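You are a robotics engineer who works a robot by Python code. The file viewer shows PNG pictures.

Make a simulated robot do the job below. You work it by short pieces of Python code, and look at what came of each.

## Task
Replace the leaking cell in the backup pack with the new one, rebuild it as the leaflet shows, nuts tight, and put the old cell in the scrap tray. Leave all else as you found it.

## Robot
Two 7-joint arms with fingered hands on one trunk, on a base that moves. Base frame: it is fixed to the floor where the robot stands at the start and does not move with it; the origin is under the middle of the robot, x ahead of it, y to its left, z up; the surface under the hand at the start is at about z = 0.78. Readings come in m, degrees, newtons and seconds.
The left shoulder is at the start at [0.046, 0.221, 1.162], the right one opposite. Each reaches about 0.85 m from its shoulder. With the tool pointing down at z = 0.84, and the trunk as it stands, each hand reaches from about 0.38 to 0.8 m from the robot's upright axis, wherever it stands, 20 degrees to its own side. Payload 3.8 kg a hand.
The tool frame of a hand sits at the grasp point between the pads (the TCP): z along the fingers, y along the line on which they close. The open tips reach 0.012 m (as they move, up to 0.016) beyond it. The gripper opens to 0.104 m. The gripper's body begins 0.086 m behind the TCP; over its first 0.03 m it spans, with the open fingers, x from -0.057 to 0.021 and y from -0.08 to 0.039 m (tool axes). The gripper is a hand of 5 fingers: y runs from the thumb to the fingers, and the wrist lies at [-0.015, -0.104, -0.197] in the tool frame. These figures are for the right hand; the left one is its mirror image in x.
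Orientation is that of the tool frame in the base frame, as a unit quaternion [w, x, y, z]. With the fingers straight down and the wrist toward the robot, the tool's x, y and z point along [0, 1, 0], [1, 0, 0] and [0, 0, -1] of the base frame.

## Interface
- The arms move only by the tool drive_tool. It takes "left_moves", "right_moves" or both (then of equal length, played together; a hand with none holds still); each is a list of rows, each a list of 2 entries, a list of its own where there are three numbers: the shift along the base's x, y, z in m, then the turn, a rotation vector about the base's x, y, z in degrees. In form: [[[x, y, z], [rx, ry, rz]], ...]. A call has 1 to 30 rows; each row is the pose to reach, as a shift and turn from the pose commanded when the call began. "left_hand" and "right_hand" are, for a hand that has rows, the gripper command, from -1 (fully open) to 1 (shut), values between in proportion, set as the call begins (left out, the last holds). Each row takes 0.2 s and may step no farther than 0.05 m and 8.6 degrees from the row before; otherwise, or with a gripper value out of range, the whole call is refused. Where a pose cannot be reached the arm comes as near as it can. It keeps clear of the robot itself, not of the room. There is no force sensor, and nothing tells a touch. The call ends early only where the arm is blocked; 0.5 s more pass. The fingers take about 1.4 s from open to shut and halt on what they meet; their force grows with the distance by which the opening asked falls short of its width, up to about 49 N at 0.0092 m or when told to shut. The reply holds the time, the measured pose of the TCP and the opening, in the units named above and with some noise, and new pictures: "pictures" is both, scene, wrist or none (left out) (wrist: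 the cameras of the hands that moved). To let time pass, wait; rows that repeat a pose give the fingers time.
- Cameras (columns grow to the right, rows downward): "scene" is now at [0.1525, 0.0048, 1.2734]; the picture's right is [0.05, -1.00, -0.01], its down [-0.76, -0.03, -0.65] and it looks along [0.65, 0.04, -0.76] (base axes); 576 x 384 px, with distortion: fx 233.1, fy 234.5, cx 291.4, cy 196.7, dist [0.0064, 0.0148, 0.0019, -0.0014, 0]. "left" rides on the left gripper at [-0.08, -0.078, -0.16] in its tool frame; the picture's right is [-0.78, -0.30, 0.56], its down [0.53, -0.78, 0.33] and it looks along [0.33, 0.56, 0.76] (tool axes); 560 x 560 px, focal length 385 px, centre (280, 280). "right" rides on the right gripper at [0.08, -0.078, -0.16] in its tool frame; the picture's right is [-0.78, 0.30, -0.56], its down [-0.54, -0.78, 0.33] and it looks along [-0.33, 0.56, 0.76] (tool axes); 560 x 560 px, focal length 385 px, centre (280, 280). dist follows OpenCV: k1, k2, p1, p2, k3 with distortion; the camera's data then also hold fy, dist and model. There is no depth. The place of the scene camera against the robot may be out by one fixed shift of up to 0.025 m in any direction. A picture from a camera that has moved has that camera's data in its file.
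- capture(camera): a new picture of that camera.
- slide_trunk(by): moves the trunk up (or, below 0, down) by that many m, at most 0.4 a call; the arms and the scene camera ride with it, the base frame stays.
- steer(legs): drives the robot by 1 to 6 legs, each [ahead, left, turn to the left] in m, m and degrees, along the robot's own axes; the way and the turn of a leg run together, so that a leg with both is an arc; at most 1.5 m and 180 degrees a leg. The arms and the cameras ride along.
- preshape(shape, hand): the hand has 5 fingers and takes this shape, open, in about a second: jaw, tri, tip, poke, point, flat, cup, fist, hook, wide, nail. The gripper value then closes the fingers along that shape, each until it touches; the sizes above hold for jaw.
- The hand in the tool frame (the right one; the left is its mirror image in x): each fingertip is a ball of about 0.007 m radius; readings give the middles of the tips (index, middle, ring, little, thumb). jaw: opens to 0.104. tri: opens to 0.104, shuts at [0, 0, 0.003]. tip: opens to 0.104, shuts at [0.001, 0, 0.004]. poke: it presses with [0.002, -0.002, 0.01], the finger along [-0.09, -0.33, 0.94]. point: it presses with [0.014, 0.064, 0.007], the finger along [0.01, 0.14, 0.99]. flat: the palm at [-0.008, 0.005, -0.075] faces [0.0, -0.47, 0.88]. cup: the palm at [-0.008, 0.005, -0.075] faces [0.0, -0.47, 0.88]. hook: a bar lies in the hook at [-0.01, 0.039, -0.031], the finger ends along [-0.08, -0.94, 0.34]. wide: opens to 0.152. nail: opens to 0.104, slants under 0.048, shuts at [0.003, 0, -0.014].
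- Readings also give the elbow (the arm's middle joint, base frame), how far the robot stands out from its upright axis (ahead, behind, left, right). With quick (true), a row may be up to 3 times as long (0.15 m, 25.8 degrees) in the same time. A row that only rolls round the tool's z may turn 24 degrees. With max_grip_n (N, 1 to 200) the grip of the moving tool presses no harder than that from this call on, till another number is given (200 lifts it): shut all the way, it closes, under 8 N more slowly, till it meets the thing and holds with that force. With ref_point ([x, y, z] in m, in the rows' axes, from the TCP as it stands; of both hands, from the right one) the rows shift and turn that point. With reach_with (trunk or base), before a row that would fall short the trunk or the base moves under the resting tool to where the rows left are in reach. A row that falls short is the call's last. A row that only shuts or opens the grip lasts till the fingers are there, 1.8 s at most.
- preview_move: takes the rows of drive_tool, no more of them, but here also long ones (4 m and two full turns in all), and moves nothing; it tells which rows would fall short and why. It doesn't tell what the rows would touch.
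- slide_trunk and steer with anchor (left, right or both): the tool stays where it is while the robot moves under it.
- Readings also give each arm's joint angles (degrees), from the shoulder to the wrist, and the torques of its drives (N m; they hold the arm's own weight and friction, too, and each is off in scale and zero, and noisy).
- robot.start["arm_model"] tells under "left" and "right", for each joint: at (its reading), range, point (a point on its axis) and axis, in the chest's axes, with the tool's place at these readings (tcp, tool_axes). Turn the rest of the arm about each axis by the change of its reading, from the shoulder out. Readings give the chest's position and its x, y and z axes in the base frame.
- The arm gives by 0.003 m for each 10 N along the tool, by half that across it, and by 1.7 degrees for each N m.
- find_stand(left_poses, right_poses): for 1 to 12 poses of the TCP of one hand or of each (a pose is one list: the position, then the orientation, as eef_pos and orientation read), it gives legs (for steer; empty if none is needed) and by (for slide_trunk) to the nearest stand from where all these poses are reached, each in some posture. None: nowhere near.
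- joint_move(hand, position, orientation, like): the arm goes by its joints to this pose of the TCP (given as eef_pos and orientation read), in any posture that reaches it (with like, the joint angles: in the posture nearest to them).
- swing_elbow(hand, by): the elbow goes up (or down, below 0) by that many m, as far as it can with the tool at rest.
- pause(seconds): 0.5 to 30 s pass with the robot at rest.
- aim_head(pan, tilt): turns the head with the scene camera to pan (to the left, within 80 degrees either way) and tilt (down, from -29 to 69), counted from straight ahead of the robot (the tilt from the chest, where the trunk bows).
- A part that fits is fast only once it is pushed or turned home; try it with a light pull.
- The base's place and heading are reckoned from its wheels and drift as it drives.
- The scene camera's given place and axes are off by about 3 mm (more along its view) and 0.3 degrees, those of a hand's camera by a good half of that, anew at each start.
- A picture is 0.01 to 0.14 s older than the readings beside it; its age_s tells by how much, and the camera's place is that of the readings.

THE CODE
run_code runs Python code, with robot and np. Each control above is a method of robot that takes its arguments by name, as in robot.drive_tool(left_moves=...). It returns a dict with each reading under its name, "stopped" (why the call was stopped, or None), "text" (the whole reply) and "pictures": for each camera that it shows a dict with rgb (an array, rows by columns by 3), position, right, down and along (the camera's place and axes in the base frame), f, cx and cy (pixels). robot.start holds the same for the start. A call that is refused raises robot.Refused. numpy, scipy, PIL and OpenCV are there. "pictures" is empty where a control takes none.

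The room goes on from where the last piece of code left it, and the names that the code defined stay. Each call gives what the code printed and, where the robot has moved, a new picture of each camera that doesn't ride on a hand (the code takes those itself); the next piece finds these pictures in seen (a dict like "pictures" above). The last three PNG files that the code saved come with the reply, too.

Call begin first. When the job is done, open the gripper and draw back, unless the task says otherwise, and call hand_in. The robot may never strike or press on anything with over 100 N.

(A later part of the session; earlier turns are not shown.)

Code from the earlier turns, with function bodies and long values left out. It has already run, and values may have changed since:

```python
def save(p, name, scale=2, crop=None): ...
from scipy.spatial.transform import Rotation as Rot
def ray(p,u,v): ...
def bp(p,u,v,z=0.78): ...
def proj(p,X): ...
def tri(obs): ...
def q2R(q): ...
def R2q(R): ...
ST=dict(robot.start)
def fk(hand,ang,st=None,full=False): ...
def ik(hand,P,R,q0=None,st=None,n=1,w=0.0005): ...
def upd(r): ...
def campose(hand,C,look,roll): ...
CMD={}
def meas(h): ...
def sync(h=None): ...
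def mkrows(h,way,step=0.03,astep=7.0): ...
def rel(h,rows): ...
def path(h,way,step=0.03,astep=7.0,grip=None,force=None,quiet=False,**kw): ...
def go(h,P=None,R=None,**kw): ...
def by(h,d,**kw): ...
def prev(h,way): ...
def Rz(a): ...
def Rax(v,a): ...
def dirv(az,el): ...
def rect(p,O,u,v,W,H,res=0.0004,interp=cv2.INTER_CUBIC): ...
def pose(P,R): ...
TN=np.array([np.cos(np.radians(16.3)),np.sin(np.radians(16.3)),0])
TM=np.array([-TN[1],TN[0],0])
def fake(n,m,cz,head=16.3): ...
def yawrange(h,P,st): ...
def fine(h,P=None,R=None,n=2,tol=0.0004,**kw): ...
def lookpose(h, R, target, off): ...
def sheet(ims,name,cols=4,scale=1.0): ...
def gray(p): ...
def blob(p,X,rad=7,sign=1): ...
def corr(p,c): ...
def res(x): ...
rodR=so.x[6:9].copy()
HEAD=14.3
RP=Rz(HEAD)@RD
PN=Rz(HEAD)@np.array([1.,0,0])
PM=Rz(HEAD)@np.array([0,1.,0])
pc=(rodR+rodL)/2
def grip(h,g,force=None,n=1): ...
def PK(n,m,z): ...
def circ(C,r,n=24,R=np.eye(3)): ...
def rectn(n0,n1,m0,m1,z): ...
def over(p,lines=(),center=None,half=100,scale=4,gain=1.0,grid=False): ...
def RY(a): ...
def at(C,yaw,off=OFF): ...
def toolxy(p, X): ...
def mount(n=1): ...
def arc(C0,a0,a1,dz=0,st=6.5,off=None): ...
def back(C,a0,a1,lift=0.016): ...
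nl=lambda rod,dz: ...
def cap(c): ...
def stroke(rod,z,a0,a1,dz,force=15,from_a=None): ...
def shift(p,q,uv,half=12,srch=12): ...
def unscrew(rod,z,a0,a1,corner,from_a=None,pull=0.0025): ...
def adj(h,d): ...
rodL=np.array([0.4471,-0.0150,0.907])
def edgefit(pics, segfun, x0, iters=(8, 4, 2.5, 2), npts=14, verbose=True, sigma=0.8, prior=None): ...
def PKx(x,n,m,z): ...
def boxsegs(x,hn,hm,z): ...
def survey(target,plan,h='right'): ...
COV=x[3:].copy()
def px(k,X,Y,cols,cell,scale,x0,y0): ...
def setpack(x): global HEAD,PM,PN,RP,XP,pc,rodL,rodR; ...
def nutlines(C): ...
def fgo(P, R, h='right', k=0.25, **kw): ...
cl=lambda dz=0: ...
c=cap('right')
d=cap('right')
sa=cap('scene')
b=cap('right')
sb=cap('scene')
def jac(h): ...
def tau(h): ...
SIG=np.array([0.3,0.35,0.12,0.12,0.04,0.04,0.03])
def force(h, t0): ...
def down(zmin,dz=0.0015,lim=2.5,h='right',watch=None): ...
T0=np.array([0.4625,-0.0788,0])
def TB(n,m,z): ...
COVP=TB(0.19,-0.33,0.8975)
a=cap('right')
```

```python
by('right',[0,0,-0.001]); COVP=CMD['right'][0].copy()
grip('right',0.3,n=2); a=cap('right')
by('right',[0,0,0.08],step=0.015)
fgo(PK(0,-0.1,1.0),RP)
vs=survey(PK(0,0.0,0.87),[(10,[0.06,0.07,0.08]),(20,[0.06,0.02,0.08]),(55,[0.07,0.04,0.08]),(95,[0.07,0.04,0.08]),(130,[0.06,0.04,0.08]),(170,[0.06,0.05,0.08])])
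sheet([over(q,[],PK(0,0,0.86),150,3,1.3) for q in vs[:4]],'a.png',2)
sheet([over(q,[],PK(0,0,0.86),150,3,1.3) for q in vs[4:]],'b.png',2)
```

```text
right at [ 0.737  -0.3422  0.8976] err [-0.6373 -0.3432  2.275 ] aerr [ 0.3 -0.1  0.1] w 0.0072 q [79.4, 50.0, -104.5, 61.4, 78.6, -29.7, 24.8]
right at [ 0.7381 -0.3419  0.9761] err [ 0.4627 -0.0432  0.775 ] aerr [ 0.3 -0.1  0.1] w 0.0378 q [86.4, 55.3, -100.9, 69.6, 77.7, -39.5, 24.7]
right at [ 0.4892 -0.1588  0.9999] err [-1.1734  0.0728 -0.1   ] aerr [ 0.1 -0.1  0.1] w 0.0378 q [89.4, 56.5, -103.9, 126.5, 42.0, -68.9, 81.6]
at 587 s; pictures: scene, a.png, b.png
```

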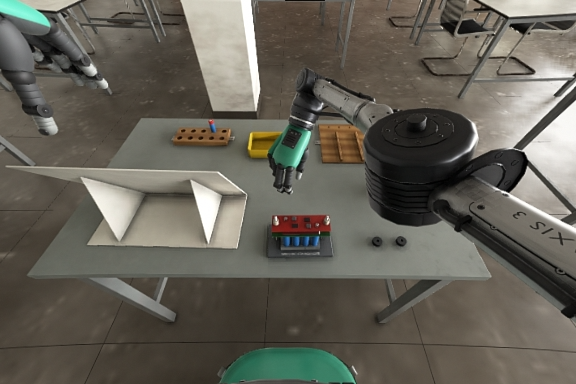

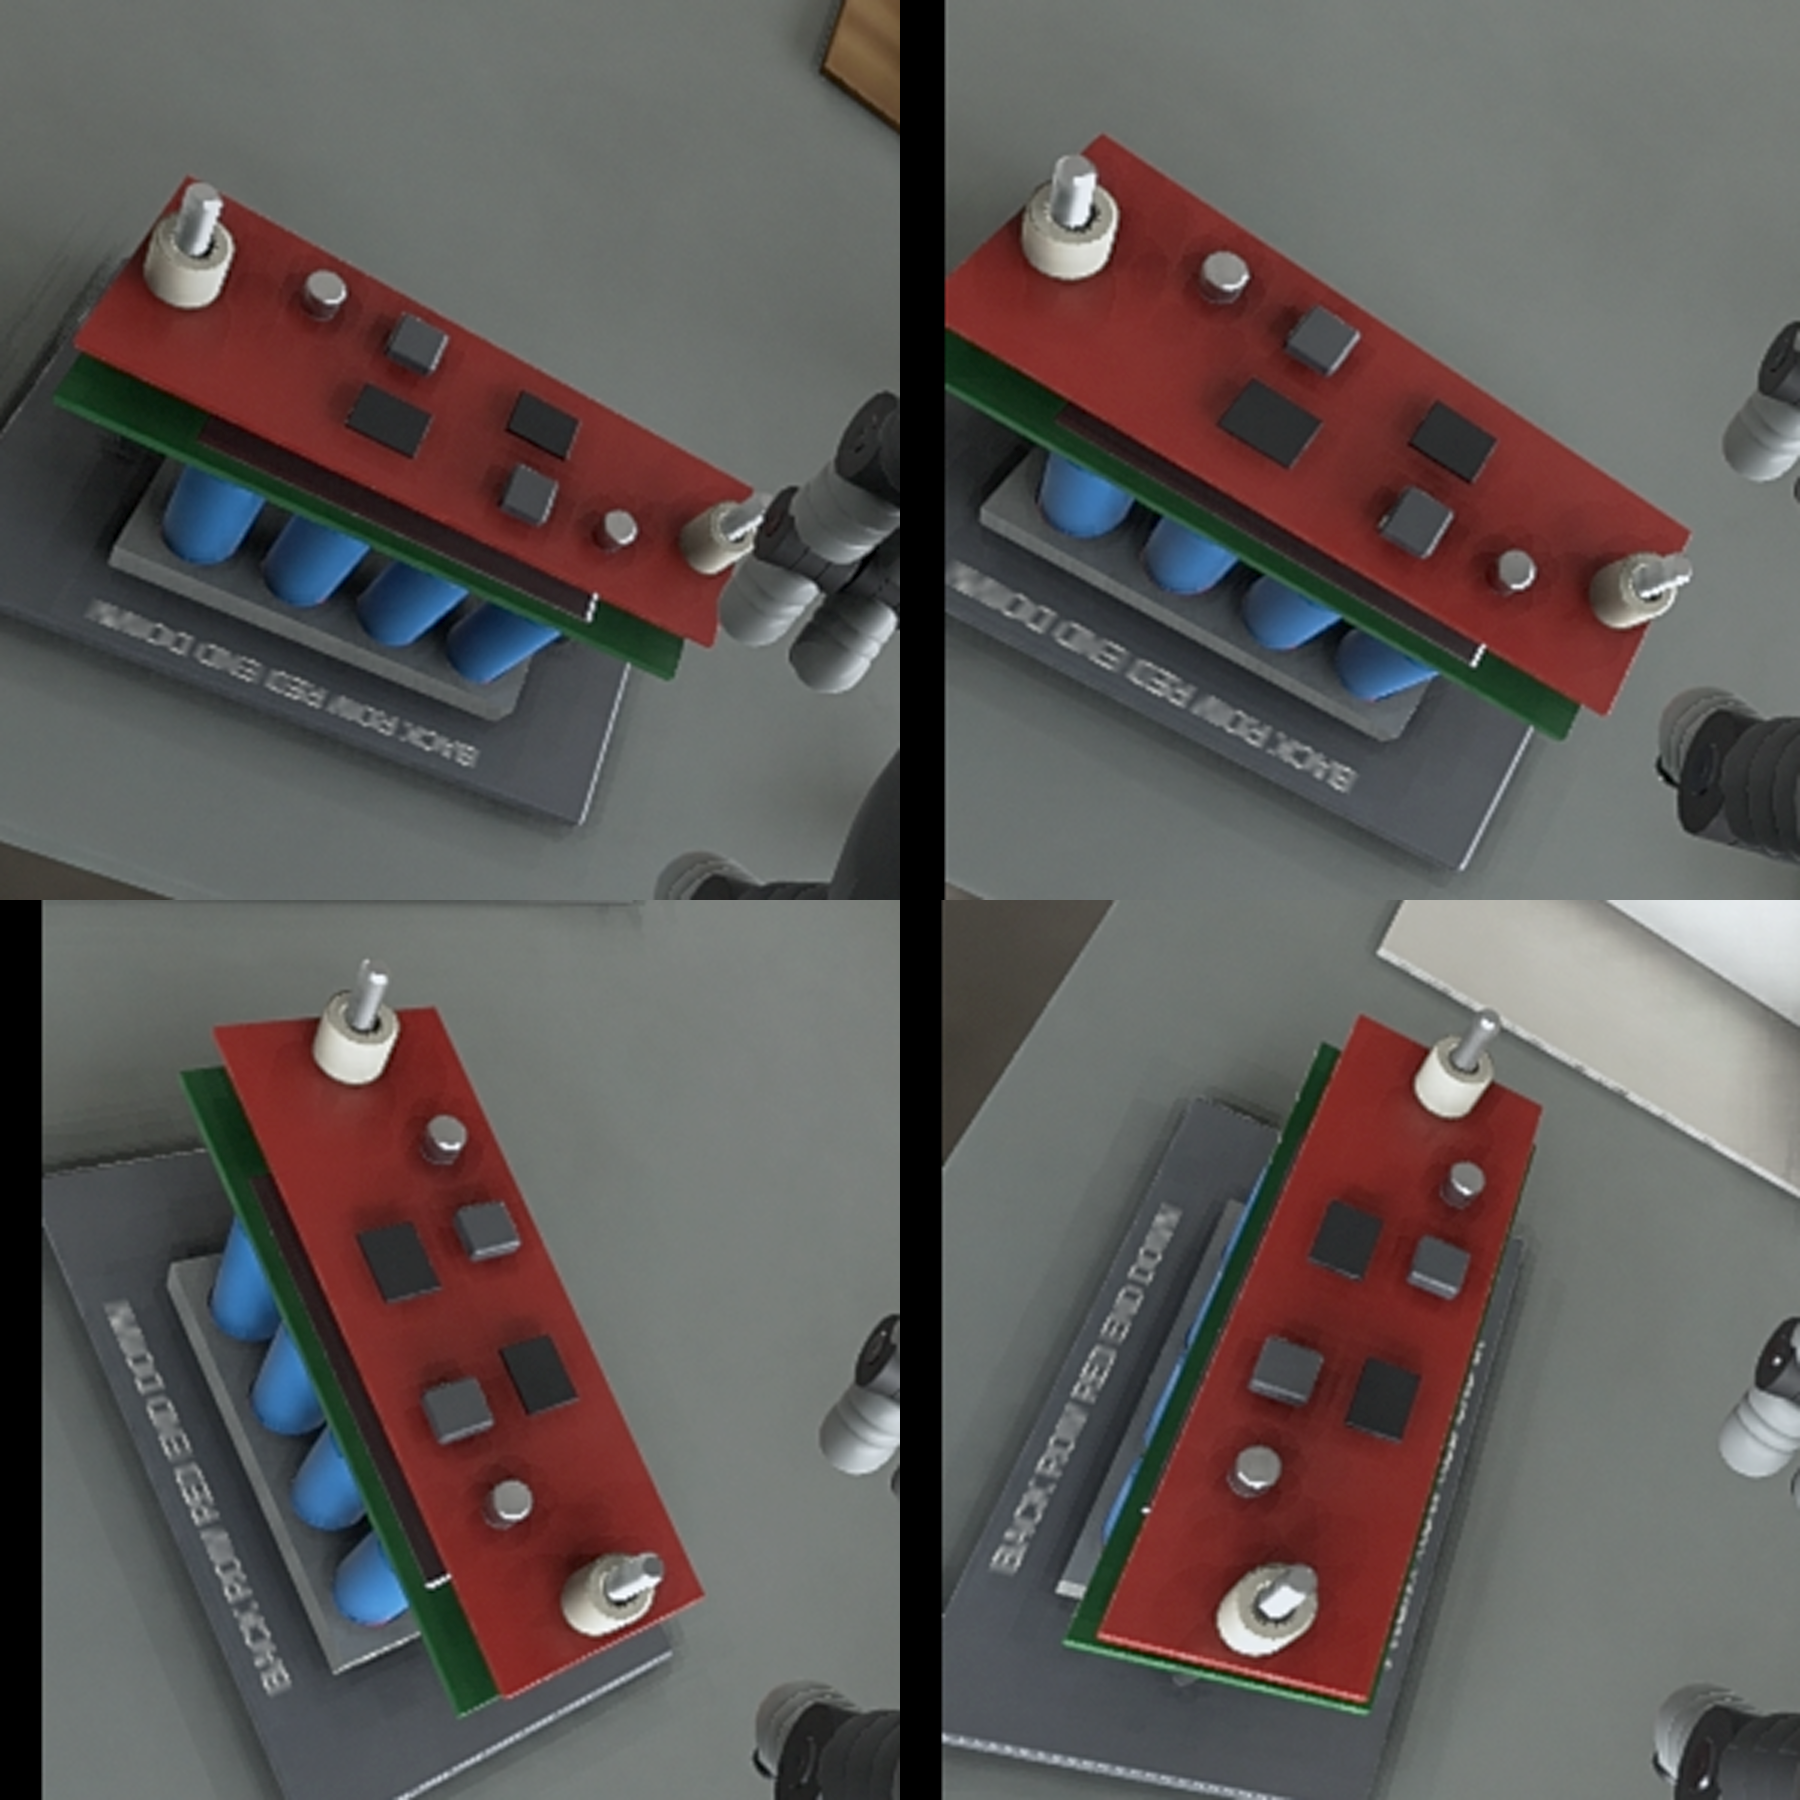

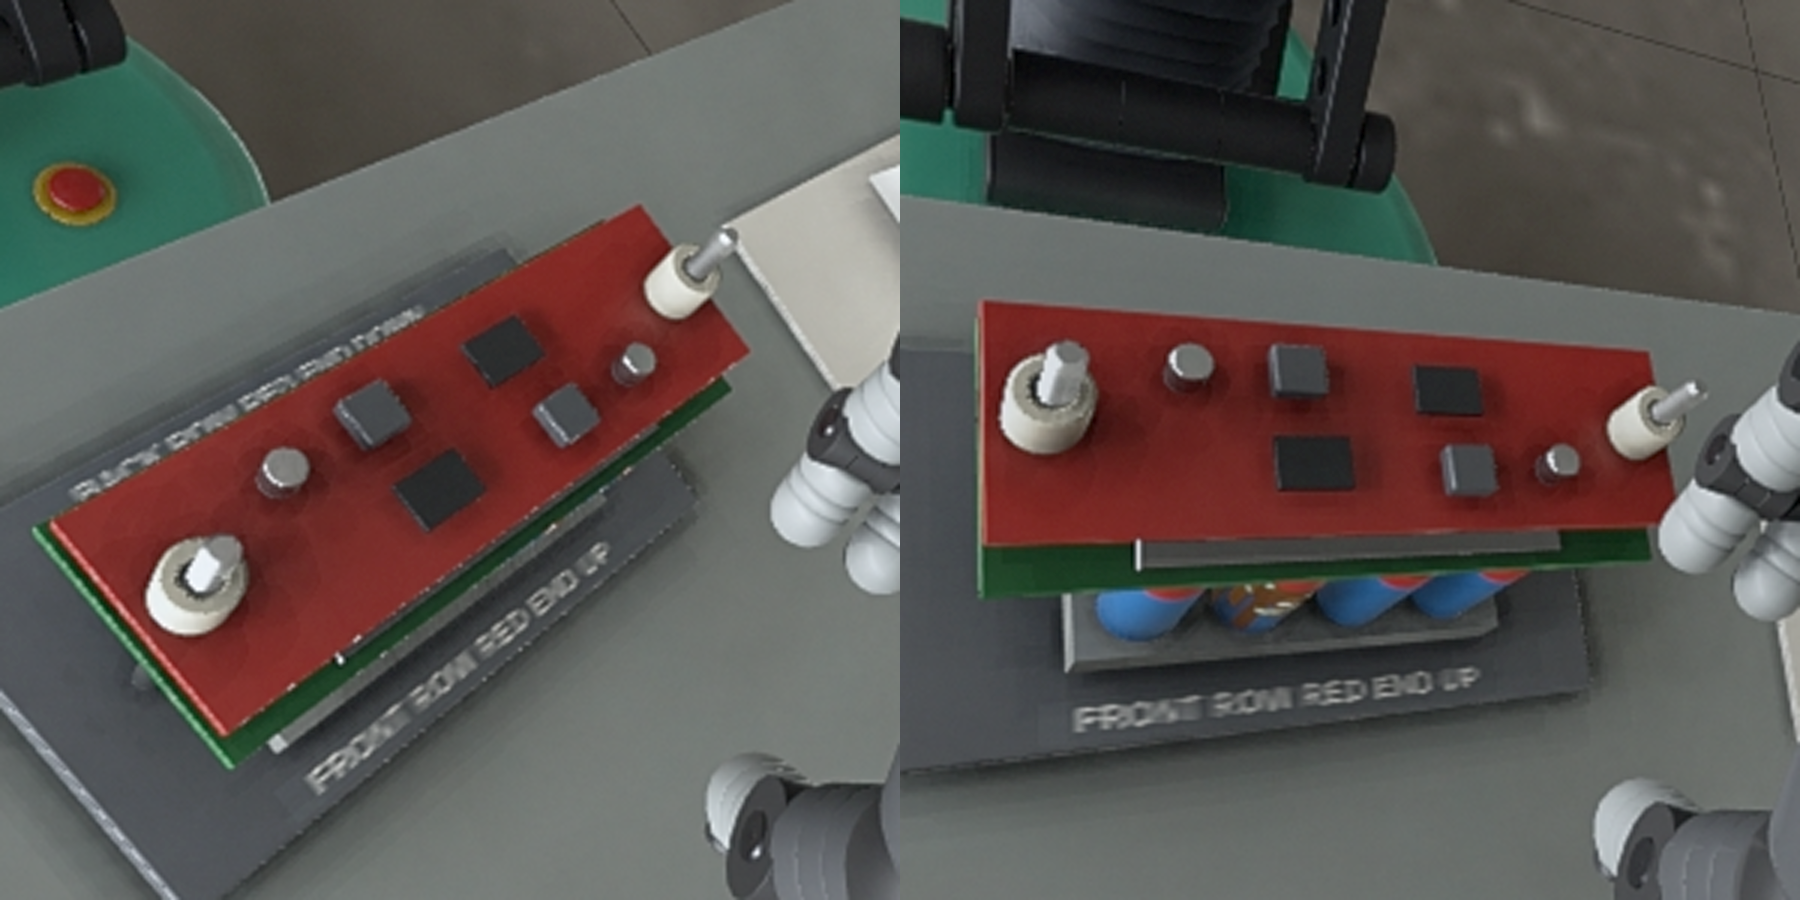

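```python
def cropxy(p,center,half):
    u,v=proj(p,center); return int(round(u))-half,int(round(v))-half
def O(k,X,Y,vs_=None,center=None,half=150,scale=3):
    p=(vs_ or vs)[k]; x0,y0=cropxy(p,PK(0,0,0.86) if center is None else center,half); cell=2*half*scale
    return (p,(X%cell+0.5)/scale-0.5+x0,(Y%cell+0.5)/scale-0.5+y0)
def inpk(X): d=X-pc; return np.array([d@PN,d@PM,X[2]])
for n,o in dict(redFL=[O(0,188,177),O(1,1103,134),O(2,435,1007),O(3,1542,1106),O(4,749,351)],redNR=[O(0,711,647),O(1,1605,714),O(2,505,1700),O(3,1099,1634),O(4,53,521),O(5,983,301)],
  grNR=[O(0,671,677),O(1,1565,738),O(2,461,1715),O(3,1066,1641),O(4,36,529)],
  rodL=[O(0,203,195),O(1,1077,166),O(2,376,968),O(3,1490,1018),O(4,729,236),O(5,1697,388)],
  rodR=[O(1,1680,566),O(2,651,1566),O(3,1298,1581),O(4,226,551),O(5,1068,355)],
  spL=[O(0,194,246),O(1,1071,210),O(2,361,1015),O(3,1462,1058),O(4,693,265),O(5,1657,412)],
  spR=[O(2,621,1588),O(3,1275,1600),O(4,203,572),O(5,1052,390)],
  baseNR=[O(0,584,819),O(1,1462,868)],holdNR=[O(0,505,708),O(1,1394,728),O(2,335,1663),O(3,1057,1585)]).items():
    X,e=tri(o); print(n,inpk(X),(e*1000).round(1))
xr=edgefit(vs,lambda x,p:boxsegs(x,x[3],x[4],x[5]),list(XP)+[0.024,0.075,0.876]); print(np.degrees(xr[2]),inpk(np.array([xr[0],xr[1],0])))
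xb=edgefit(vs,lambda x,p:boxsegs(x,x[3],x[4],x[5]),list(XP)+[0.05,0.09,0.786],iters=(4,3,2,2)); print(np.degrees(xb[2]),inpk(np.array([xb[0],xb[1],0])))
```

```text
redFL [0.0216 0.0752 0.8761] [0.8 0.4 1.3 0.9 0.5]
redNR [-0.0245 -0.0735  0.8745] [0.3 0.2 1.3 0.8 1.2 1.5]
grNR [-0.0287 -0.0734  0.858 ] [1.1 0.1 1.1 0.7 0.9]
rodL [-0.0015  0.0668  0.9057] [0.5 0.5 1.2 1.  1.2 1. ]
rodR [-0.0004 -0.0629  0.9057] [0.5 1.5 1.  0.7 1. ]
spL [-0.0019  0.0659  0.8899] [0.3 0.3 1.7 1.1 1.6 1.3]
spR [-0.0007 -0.0639  0.8908] [1.3 0.9 1.4 1.6]
baseNR [-0.0525 -0.0848  0.7969] [0.3 0.3]
holdNR [-0.033  -0.0516  0.7989] [1.3 1.2 0.8 2.5]
edgefit [ 0.4606 -0.0618  0.3001  0.0243  0.0752  0.8731] n 259 med res 0.68
17.194326554274618 [-0.0006  0.0016  0.    ]
edgefit [ 0.4627 -0.0602  0.2967  0.0493  0.0913  0.784 ] n 205 med res 0.51
16.99877433905825 [0.0019 0.0025 0.    ]
at 587 s; pictures: none, as the robot has not moved
```

```python
setpack([0.4606,-0.0617,np.radians(17.15)])
VS_STACK=vs
OS=np.array([-0.0005,0.0005,0])
def spl(C,top): return [circ([C[0],C[1],top],0.008),circ([C[0],C[1],top-0.015],0.008),circ([C[0],C[1],0.906],0.003)]
fgo(PK(0,-0.1,0.98),RY(90)); fgo(*at([rodR[0],rodR[1],0.94],HEAD,OS)); grip('right',0.42)
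fgo(*at([rodR[0],rodR[1],0.8875],HEAD,OS),step=0.012); a=cap('right')
grip('right',1,force=6,n=3); print(ST['right_width'],ST['right_fingertips']); b=cap('right')
by('right',[0,0,0.008],step=0.003); c=cap('right')
sheet([over(x,spl(rodR,0.890),(270,345),60,5,1.3) for x in (a,b,c)],'a.png',3)
```

```text
pack [ 0.4606 -0.0617] 17.15 rods [ 0.4798 -0.1238  0.907 ] [0.4414 0.0004 0.907 ]
right at [ 0.4917 -0.1654  0.9805] err [ 1.6126 -8.1464  0.5   ] aerr [ 0.1 -0.  -7.1] w 0.0378 q [94.4, 61.0, -110.7, 109.5, 102.5, -38.0, -28.4]
right at [ 0.4793 -0.1323  0.9403] err [ 0.1584 -8.8205  0.3   ] aerr [ 0.3 -0.1 -7.2] w 0.0378 q [82.7, 46.5, -106.6, 120.6, 33.4, -73.0, 95.3]
right at [ 0.4803 -0.1317  0.8866] err [ 1.1584 -8.2205 -0.9   ] aerr [ 0.2 -0.1 -7. ] w 0.0292 q [77.3, 43.6, -109.5, 114.9, 26.8, -69.1, 98.4]
0.0102 [[0.009, 0.0111, 0.005], [-0.0093, 0.0068, 0.005], [-0.0242, -0.0073, -0.0544], [-0.0368, -0.0088, -0.0623], [0.0003, -0.0217, 0.0032]]
right at [ 0.4817 -0.132   0.8948] err [ 2.5584 -8.5205 -0.7   ] aerr [ 0.2 -0.1 -7. ] w 0.0048 q [77.9, 44.0, -108.9, 115.6, 27.7, -69.7, 97.8]
at 598 s; pictures: scene, a.png
```

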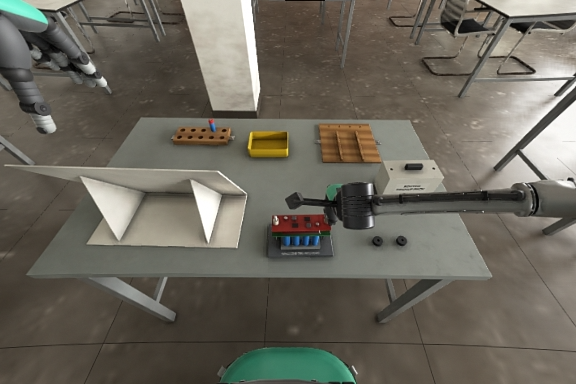

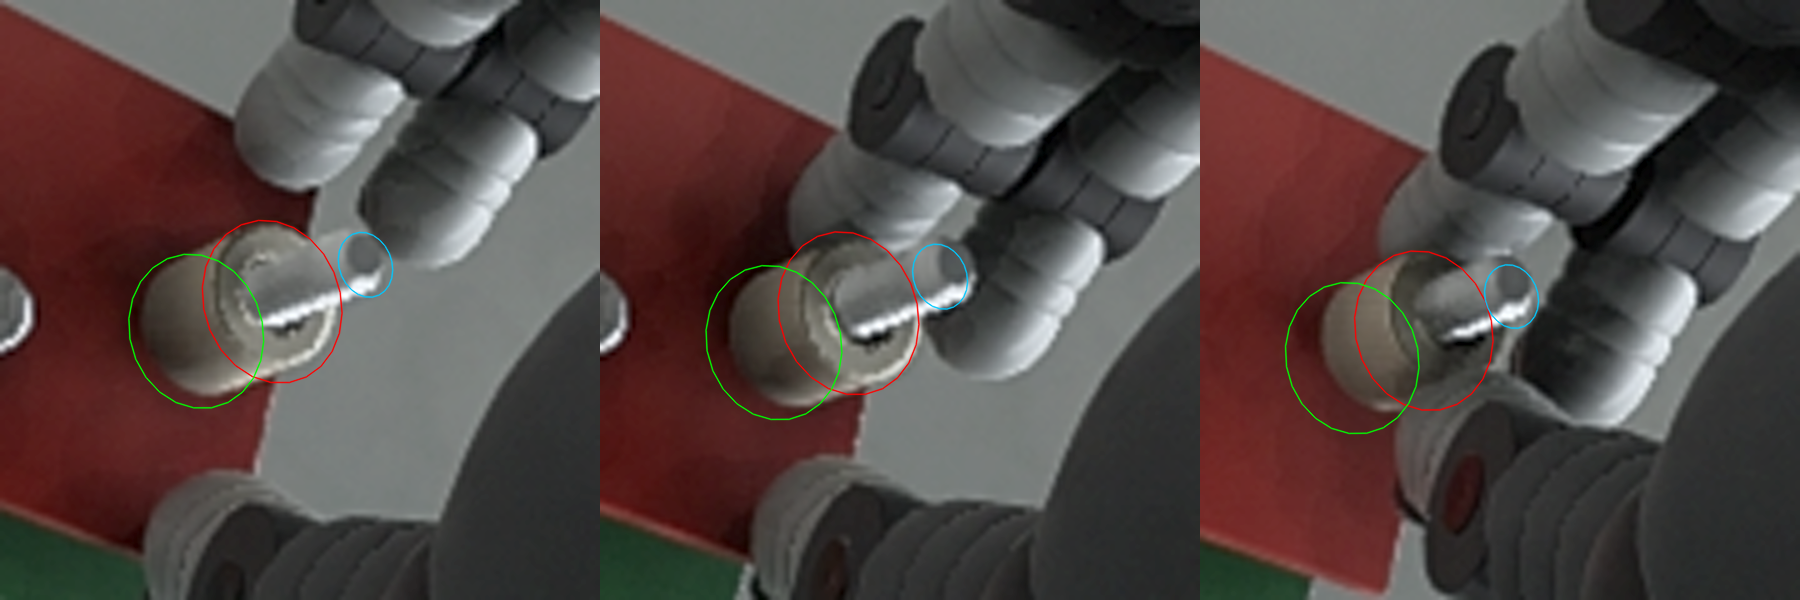

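```python
by('right',[0,0,-0.008],step=0.003); grip('right',0.35,force=15,n=3); by('right',[0,0,0.05],step=0.01)
def resync(h='right'):
    # average a few readings after small moves
    sync(h); P,R=CMD[h]; es=[];rs=[]
    for d in ([0,0,0.006],[0.004,0.004,0.003],[-0.004,0.004,0.006],[0,-0.004,0.003],[0,0,0]):
        go(h,P+np.array(d),R,quiet=True); Pm,Rm=meas(h); es.append(Pm-CMD[h][0]); rs.append(Rot.from_matrix(Rm@R.T).as_rotvec())
    CMD[h]=(CMD[h][0]+np.mean(es,0),Rot.from_rotvec(np.mean(rs,0)).as_matrix()@R); print('resync',np.mean(es,0)*1000,np.degrees(np.mean(rs,0)))
resync()
def fgo(P,R,h='right',k=0.25,**kw):
    P=np.array(P,float)
    r=go(h,P,R,**kw); Pm,Rm=meas(h)
    e=Pm-CMD[h][0]; ae=Rot.from_matrix(Rm@CMD[h][1].T).as_rotvec()
    if r.get('stopped') or np.linalg.norm(Pm-P)>0.0045 or np.degrees(np.linalg.norm(ae))>1.2:
        print(r['text']); raise RuntimeError('off the intended pose')
    CMD[h]=(CMD[h][0]+k*e,Rot.from_rotvec(k*ae).as_matrix()@CMD[h][1])
    return r
def shut(h,force,nmax=6):
    w=None
    for i in range(nmax):
        grip(h,1,force=force,n=2); t=np.array(ST[h+'_fingertips'])
        if w is not None and np.abs(t[[0,1,4]]-w).max()<0.0012: break
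        w=t[[0,1,4]]
    print('shut',i,ST[h+'_width'],ST[h+'_fingertips'])
fgo(*at([rodR[0],rodR[1],0.93],HEAD,OS)); grip('right',0.42,n=2)
fgo(*at([rodR[0],rodR[1],0.8875],HEAD,OS),step=0.012); a=cap('right')
sheet([over(x,spl(rodR,0.890),(270,345),60,5,1.3) for x in (a,)],'a.png',1)
```

```text
right at [ 0.4822 -0.1324  0.8882] err [ 3.0584 -8.9205  0.7   ] aerr [ 0.2 -0.3 -7. ] w 0.0031 q [77.1, 43.7, -109.1, 114.8, 26.8, -69.2, 98.1]
right at [ 0.4802 -0.1303  0.9368] err [ 1.0584 -6.8205 -0.7   ] aerr [ 0.3 -0.2 -7. ] w 0.0336 q [82.3, 46.3, -106.5, 120.4, 33.1, -73.0, 95.1]
resync [ 0.04 -1.68  0.2 ] [-0.0821  0.009  -0.0001]
right at [ 0.4791 -0.1231  0.9301] err [-0.0416  0.3795  0.1   ] aerr [ 0.  -0.2 -0.1] w 0.0336 q [82.2, 46.4, -107.8, 119.2, 32.2, -67.3, 89.8]
right at [ 0.479  -0.1236  0.8884] err [-0.1416 -0.1205  0.9   ] aerr [0.2 0.  0. ] w 0.0297 q [78.7, 43.9, -110.6, 114.7, 27.1, -64.1, 93.1]
at 609 s; pictures: scene, a.png
```

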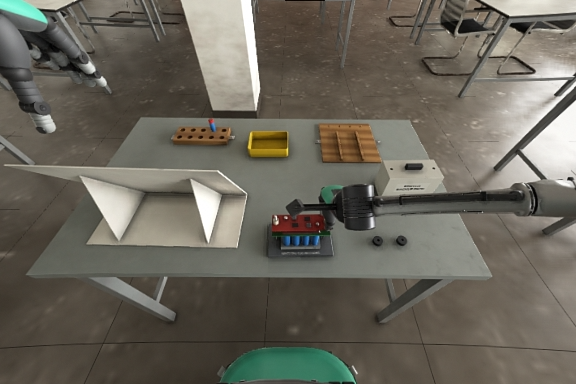

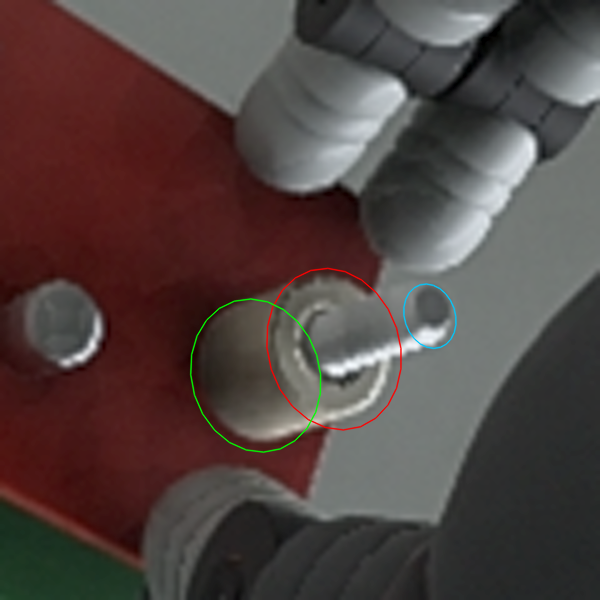

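```python
def spl(C,top): return [circ([C[0],C[1],top],0.007),circ([C[0],C[1],top-0.015],0.007),circ([C[0],C[1],0.906],0.003)]
shut('right',8); b=cap('right')
by('right',[0,0,0.008],step=0.003); c=cap('right'); print(ST['right_fingertips'])
by('right',[0,0,0.035],step=0.004); d=cap('right'); print(ST['right_fingertips'])
sheet([over(x,spl(rodR,0.890+dz),(270,345),60,5,1.3) for x,dz in ((b,0),(c,0.008),(d,0.043))],'a.png',3)
```

```text
shut 1 0.0041 [[0.0088, 0.0071, 0.0045], [-0.0092, 0.0091, 0.0033], [-0.025, -0.0066, -0.0633], [-0.0357, -0.0067, -0.068], [0.0005, -0.0124, 0.003]]
right at [ 0.4802 -0.1235  0.8967] err [1.0938 0.0096 0.975 ] aerr [ 0.1 -0.1 -0.2] w 0.0041 q [79.4, 44.5, -110.1, 115.7, 28.0, -64.7, 92.4]
[[0.0088, 0.0071, 0.0045], [-0.0095, 0.0077, 0.004], [-0.0252, -0.0055, -0.064], [-0.0371, -0.0064, -0.0698], [0.001, -0.012, 0.0032]]
right at [ 0.48   -0.1225  0.931 ] err [0.8938 1.0096 0.275 ] aerr [-0.   0.4 -0.2] w 0.0039 q [82.5, 46.4, -107.4, 119.1, 33.3, -67.3, 89.2]
[[0.0088, 0.0071, 0.0045], [-0.0095, 0.0077, 0.004], [-0.0252, -0.0055, -0.064], [-0.0371, -0.0064, -0.0698], [0.001, -0.012, 0.0032]]
at 615 s; pictures: scene, a.png
```

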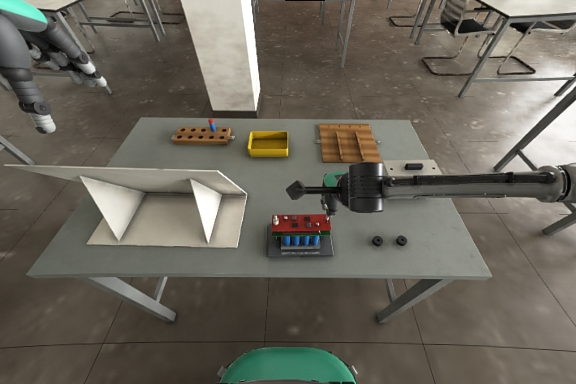

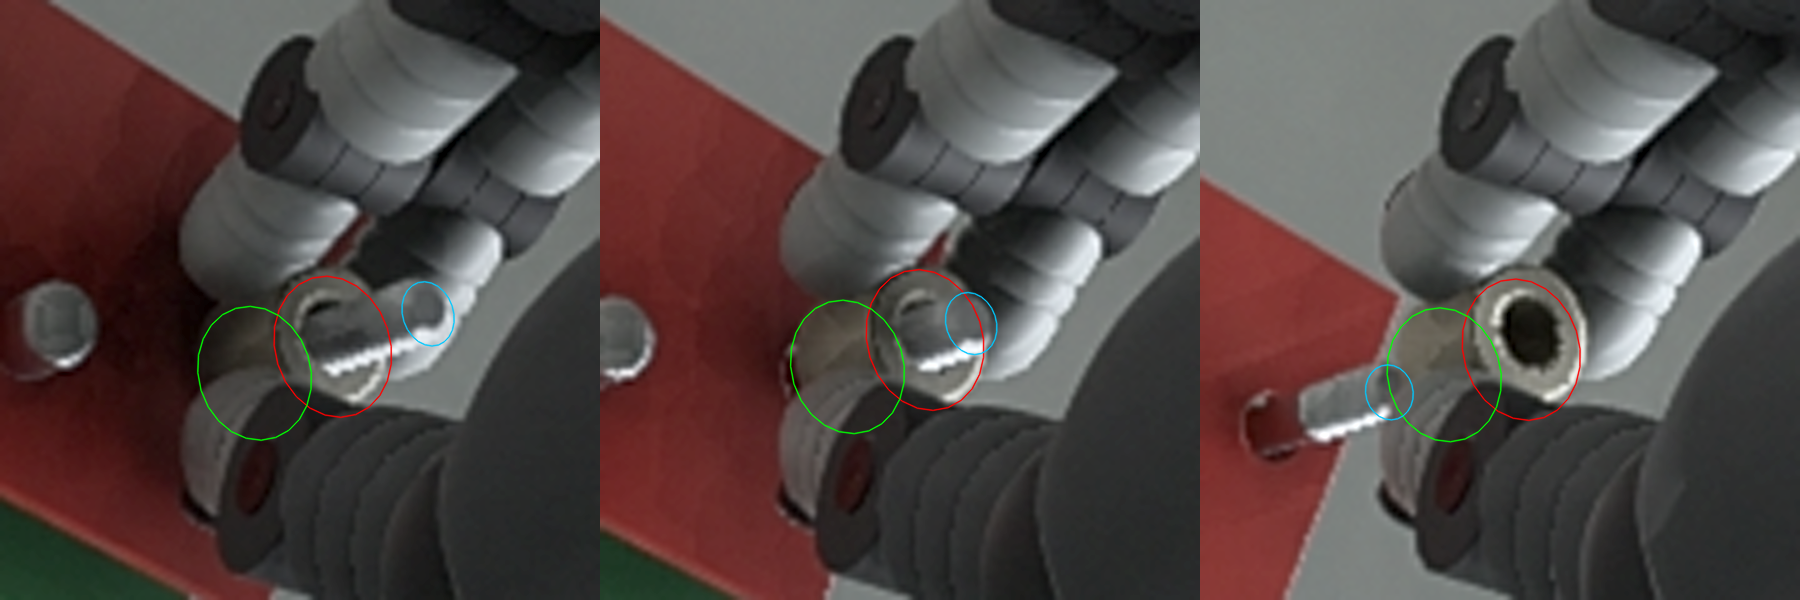

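```python
SP={}; SPIM={}
def place_spacer(name,spot,zt=0.7925):
    fgo([spot[0],spot[1],0.945],RY(HEAD),quiet=True); SPIM[name,'held']=cap('right')
    fgo([spot[0],spot[1],0.812],RY(HEAD),quiet=True); fgo([spot[0],spot[1],0.798],RY(HEAD),step=0.006)
    hit=down(zt,lim=2.5); a=cap('right'); SP[name]=(CMD['right'][0].copy(),HEAD)
    grip('right',0.42,n=3); b=cap('right'); SPIM[name,'left']=b
    by('right',[0,0,0.03],step=0.008,quiet=True); c=cap('right')
    return [a,b,c]
ims=place_spacer('UR',TB(0.08,-0.15,0))
sheet([over(x,[],(270,345),60,5,1.3) for x in ims],'a.png',3)
```

```text
right at [ 0.5818 -0.1998  0.7987] err [0.4156 0.5175 0.7   ] aerr [-0.   0.2 -0.1] w 0.0041 q [69.7, 45.2, -109.6, 88.2, 26.3, -39.4, 82.8]
  z 0.7967 meas 0.796 F [-0.6 -0.3  0.5]
  z 0.7952 meas 0.7959 F [ 0.4  0.3 -0.2]
  z 0.7937 meas 0.794 F [ 0.5  0.3 -0.8]
  z 0.7925 meas 0.7931 F [-0.7 -0.5  0.3]
at 625 s; pictures: scene, a.png
```

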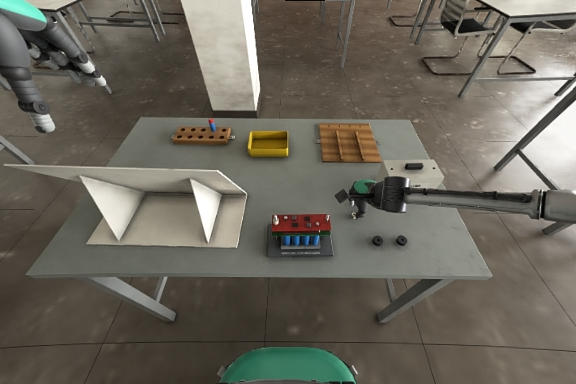

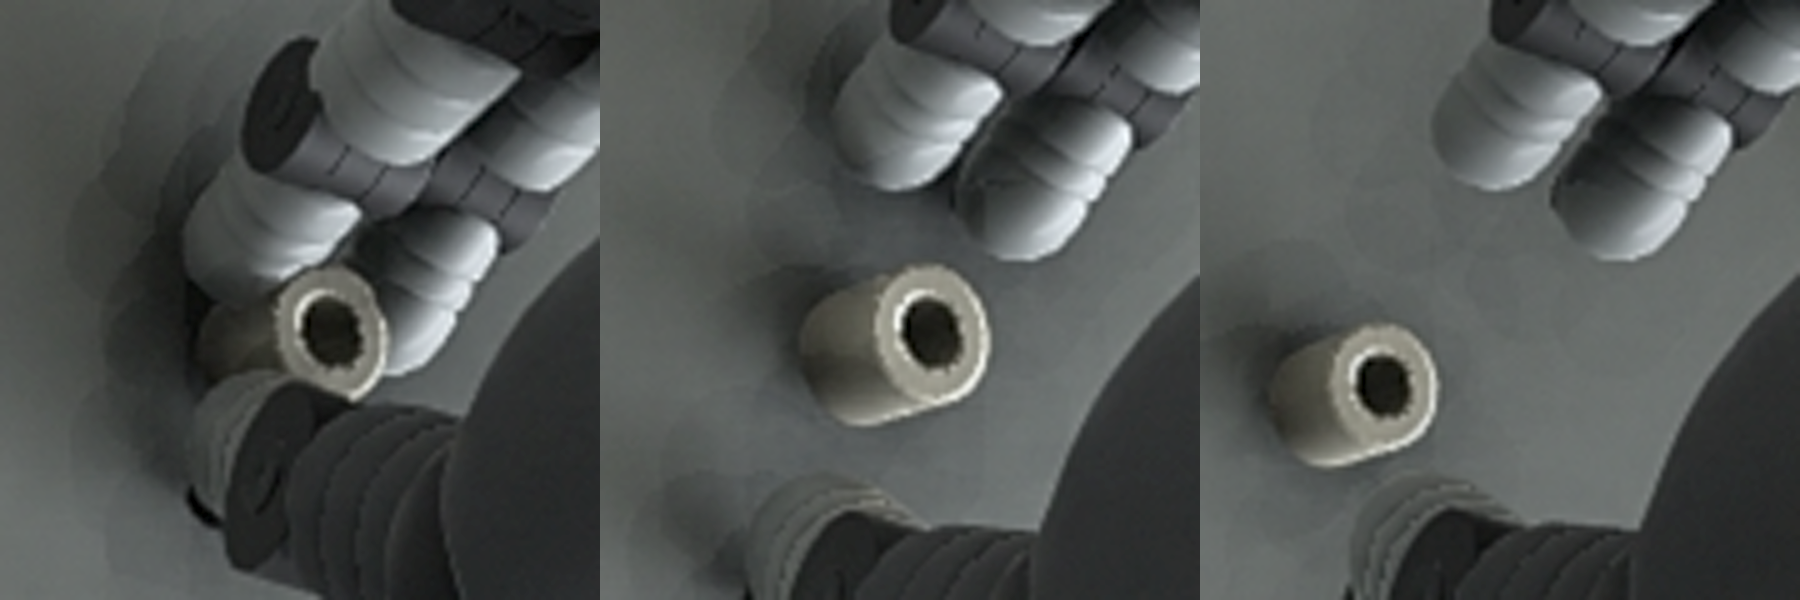

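```python
def take_spacer(rod,zg):
    fgo(CMD['right'][0]*[1,1,0]+[0,0,0.945],RY(HEAD),quiet=True)
    fgo(*at([rod[0],rod[1],0.945],HEAD,OS),quiet=True)
    fgo(*at([rod[0],rod[1],zg],HEAD,OS),step=0.012); a=cap('right')
    shut('right',8); b=cap('right')
    by('right',[0,0,0.006],step=0.003,quiet=True); by('right',[0,0,0.93-zg-0.006],step=0.004); d=cap('right'); print(ST['right_fingertips'])
    return [over(x,spl(rod,z),(270,345),60,5,1.3) for x,z in ((a,zg+0.0025),(b,zg+0.0025),(d,0.9325))]
ims=take_spacer(rodL,0.8875)
sheet(ims,'a.png',3)
```

```text
right at [0.4432 0.0004 0.8893] err [ 2.392  -0.3402  1.8   ] aerr [-0.1 -0.1  0. ] w 0.0313 q [77.2, 20.0, -108.0, 102.1, 31.9, -72.9, 98.9]
shut 1 0.0055 [[0.0097, 0.0076, 0.0044], [-0.0091, 0.0065, 0.0046], [-0.0256, -0.005, -0.0641], [-0.0372, -0.0064, -0.07], [0.0004, -0.0128, 0.0032]]
right at [ 0.4418 -0.0005  0.9322] err [ 0.394  -1.1551  1.75  ] aerr [ 0.1 -0.   0. ] w 0.0055 q [81.0, 21.8, -105.3, 106.5, 36.3, -76.1, 97.1]
[[0.0097, 0.0076, 0.0044], [-0.0091, 0.0065, 0.0046], [-0.0248, -0.0048, -0.0652], [-0.037, -0.0042, -0.0702], [0.0004, -0.0128, 0.0032]]
at 637 s; pictures: scene, a.png
```

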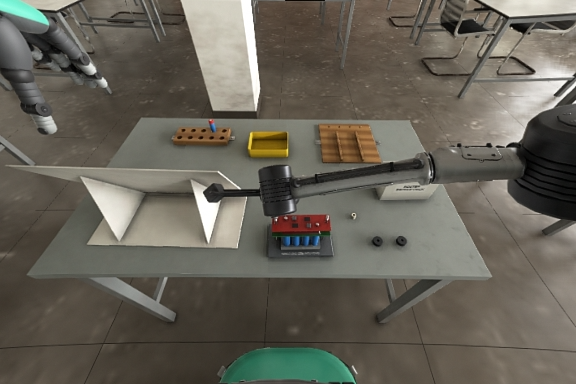

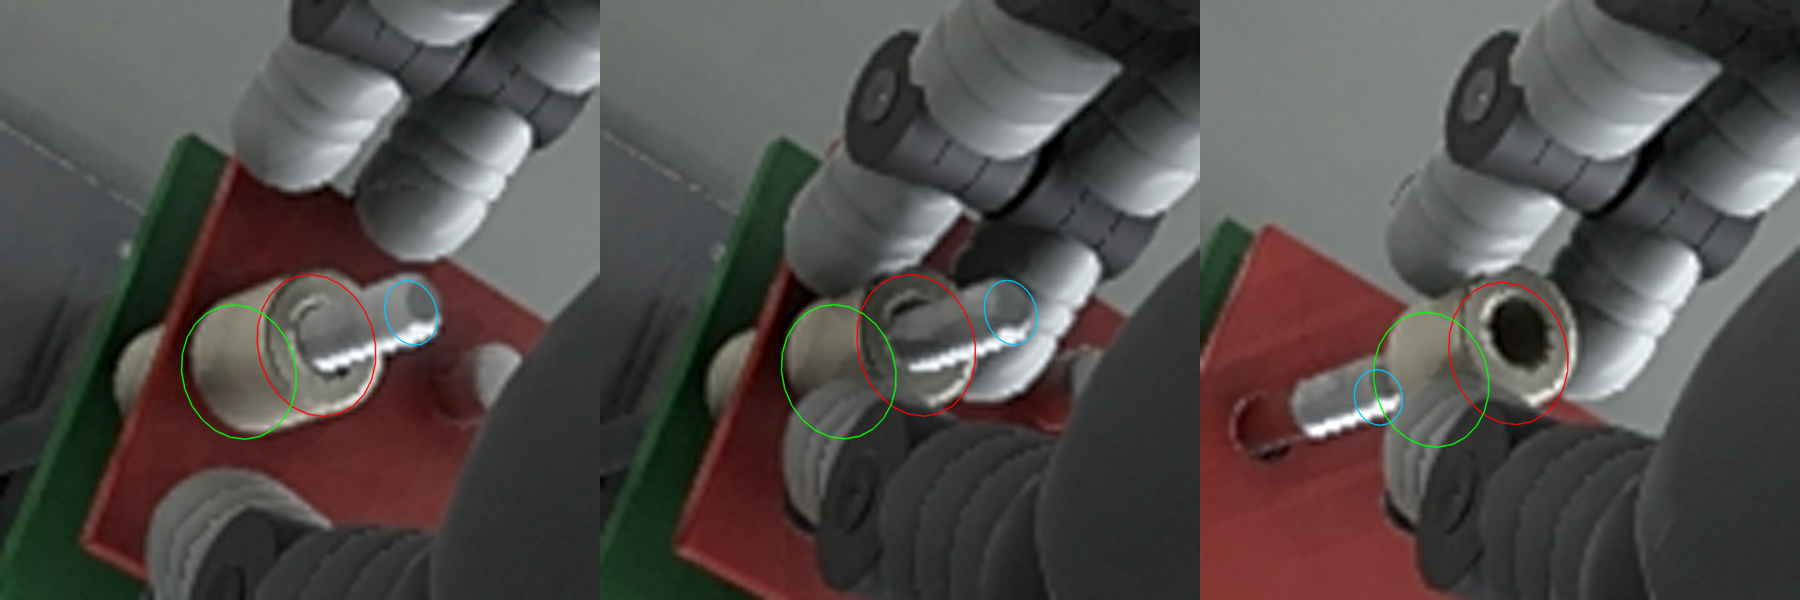

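```python
ims=place_spacer('UL',TB(0.08,-0.20,0))
sheet([over(x,[],(270,345),60,5,1.3) for x in ims],'a.png',3)
fgo(TB(0.08,-0.17,0.96),RY(HEAD))
fgo(TB(0.24,-0.17,0.94),RY(HEAD)); h1=cap('right')
fgo(TB(0.26,-0.25,0.97),RY(HEAD+25)); h2=cap('right')
sheet([h1,h2],'b.png',2,1.6)
for n in (0.37,0.47):
    print(n); prev('right',[(TB(n,-0.17,0.81),RY(16.3))])
```

```text
right at [ 0.5957 -0.2494  0.7982] err [ 0.2822 -1.0923  0.2   ] aerr [0.1 0.1 0. ] w 0.006 q [71.5, 50.9, -111.8, 87.8, 27.9, -33.6, 79.6]
  z 0.7966 meas 0.7948 F [ 1.8  1.2 -2.4]
  z 0.7951 meas 0.7949 F [ 1.   0.8 -2. ]
  z 0.7936 meas 0.794 F [ 1.9  1.3 -2.2]
  z 0.7925 meas 0.7927 F [ 0.5  0.5 -1.4]
right at [ 0.5869 -0.2194  0.9587] err [-0.0978  0.1136 -1.3   ] aerr [-0.  -0.  -0.2] w 0.0308 q [90.9, 59.5, -109.5, 108.4, 47.0, -50.8, 67.4]
right at [ 0.7404 -0.1744  0.939 ] err [-0.1666  0.2069 -1.    ] aerr [0.  0.3 0. ] w 0.0308 q [83.5, 31.7, -103.1, 57.6, 70.4, -39.8, 38.6]
right at [ 0.7825 -0.2455  0.9703] err [0.2839 0.278  0.3   ] aerr [0.  0.1 0.1] w 0.0308 q [78.6, 26.3, -81.8, 24.9, 104.8, -49.1, -37.7]
0.37
right hand would fall short: row 1, 2, 3, 4, 5 (row 1: the arm is stretched; short by 0.028 m and 3.0 degrees; the last pose is in reach with the trunk moved by -0.35 m; with reach_with the robot looks for a place from which the rows are in reach)
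right fingertips at the last pose, as now bent (base frame): [[0.884, -0.124, 0.806], [0.889, -0.141, 0.806], [0.866, -0.164, 0.865], [0.868, -0.176, 0.872], [0.843, -0.145, 0.807]]
0.47
right hand would fall short: row 1, 2, 3, 4, 5, 6 (row 1: the arm is stretched; short by 0.037 m and 4.0 degrees; no clear posture reaches the last pose from here; it does with the base 0.2 m ahead and 0.0 to the left and the trunk moved by -0.15; with reach_with the robot looks for a place from which the rows are in reach)
right fingertips at the last pose, as now bent (base frame): [[0.98, -0.096, 0.806], [0.985, -0.113, 0.806], [0.962, -0.136, 0.865], [0.964, -0.148, 0.872], [0.939, -0.117, 0.807]]
at 652 s; pictures: scene, a.png, b.png
```

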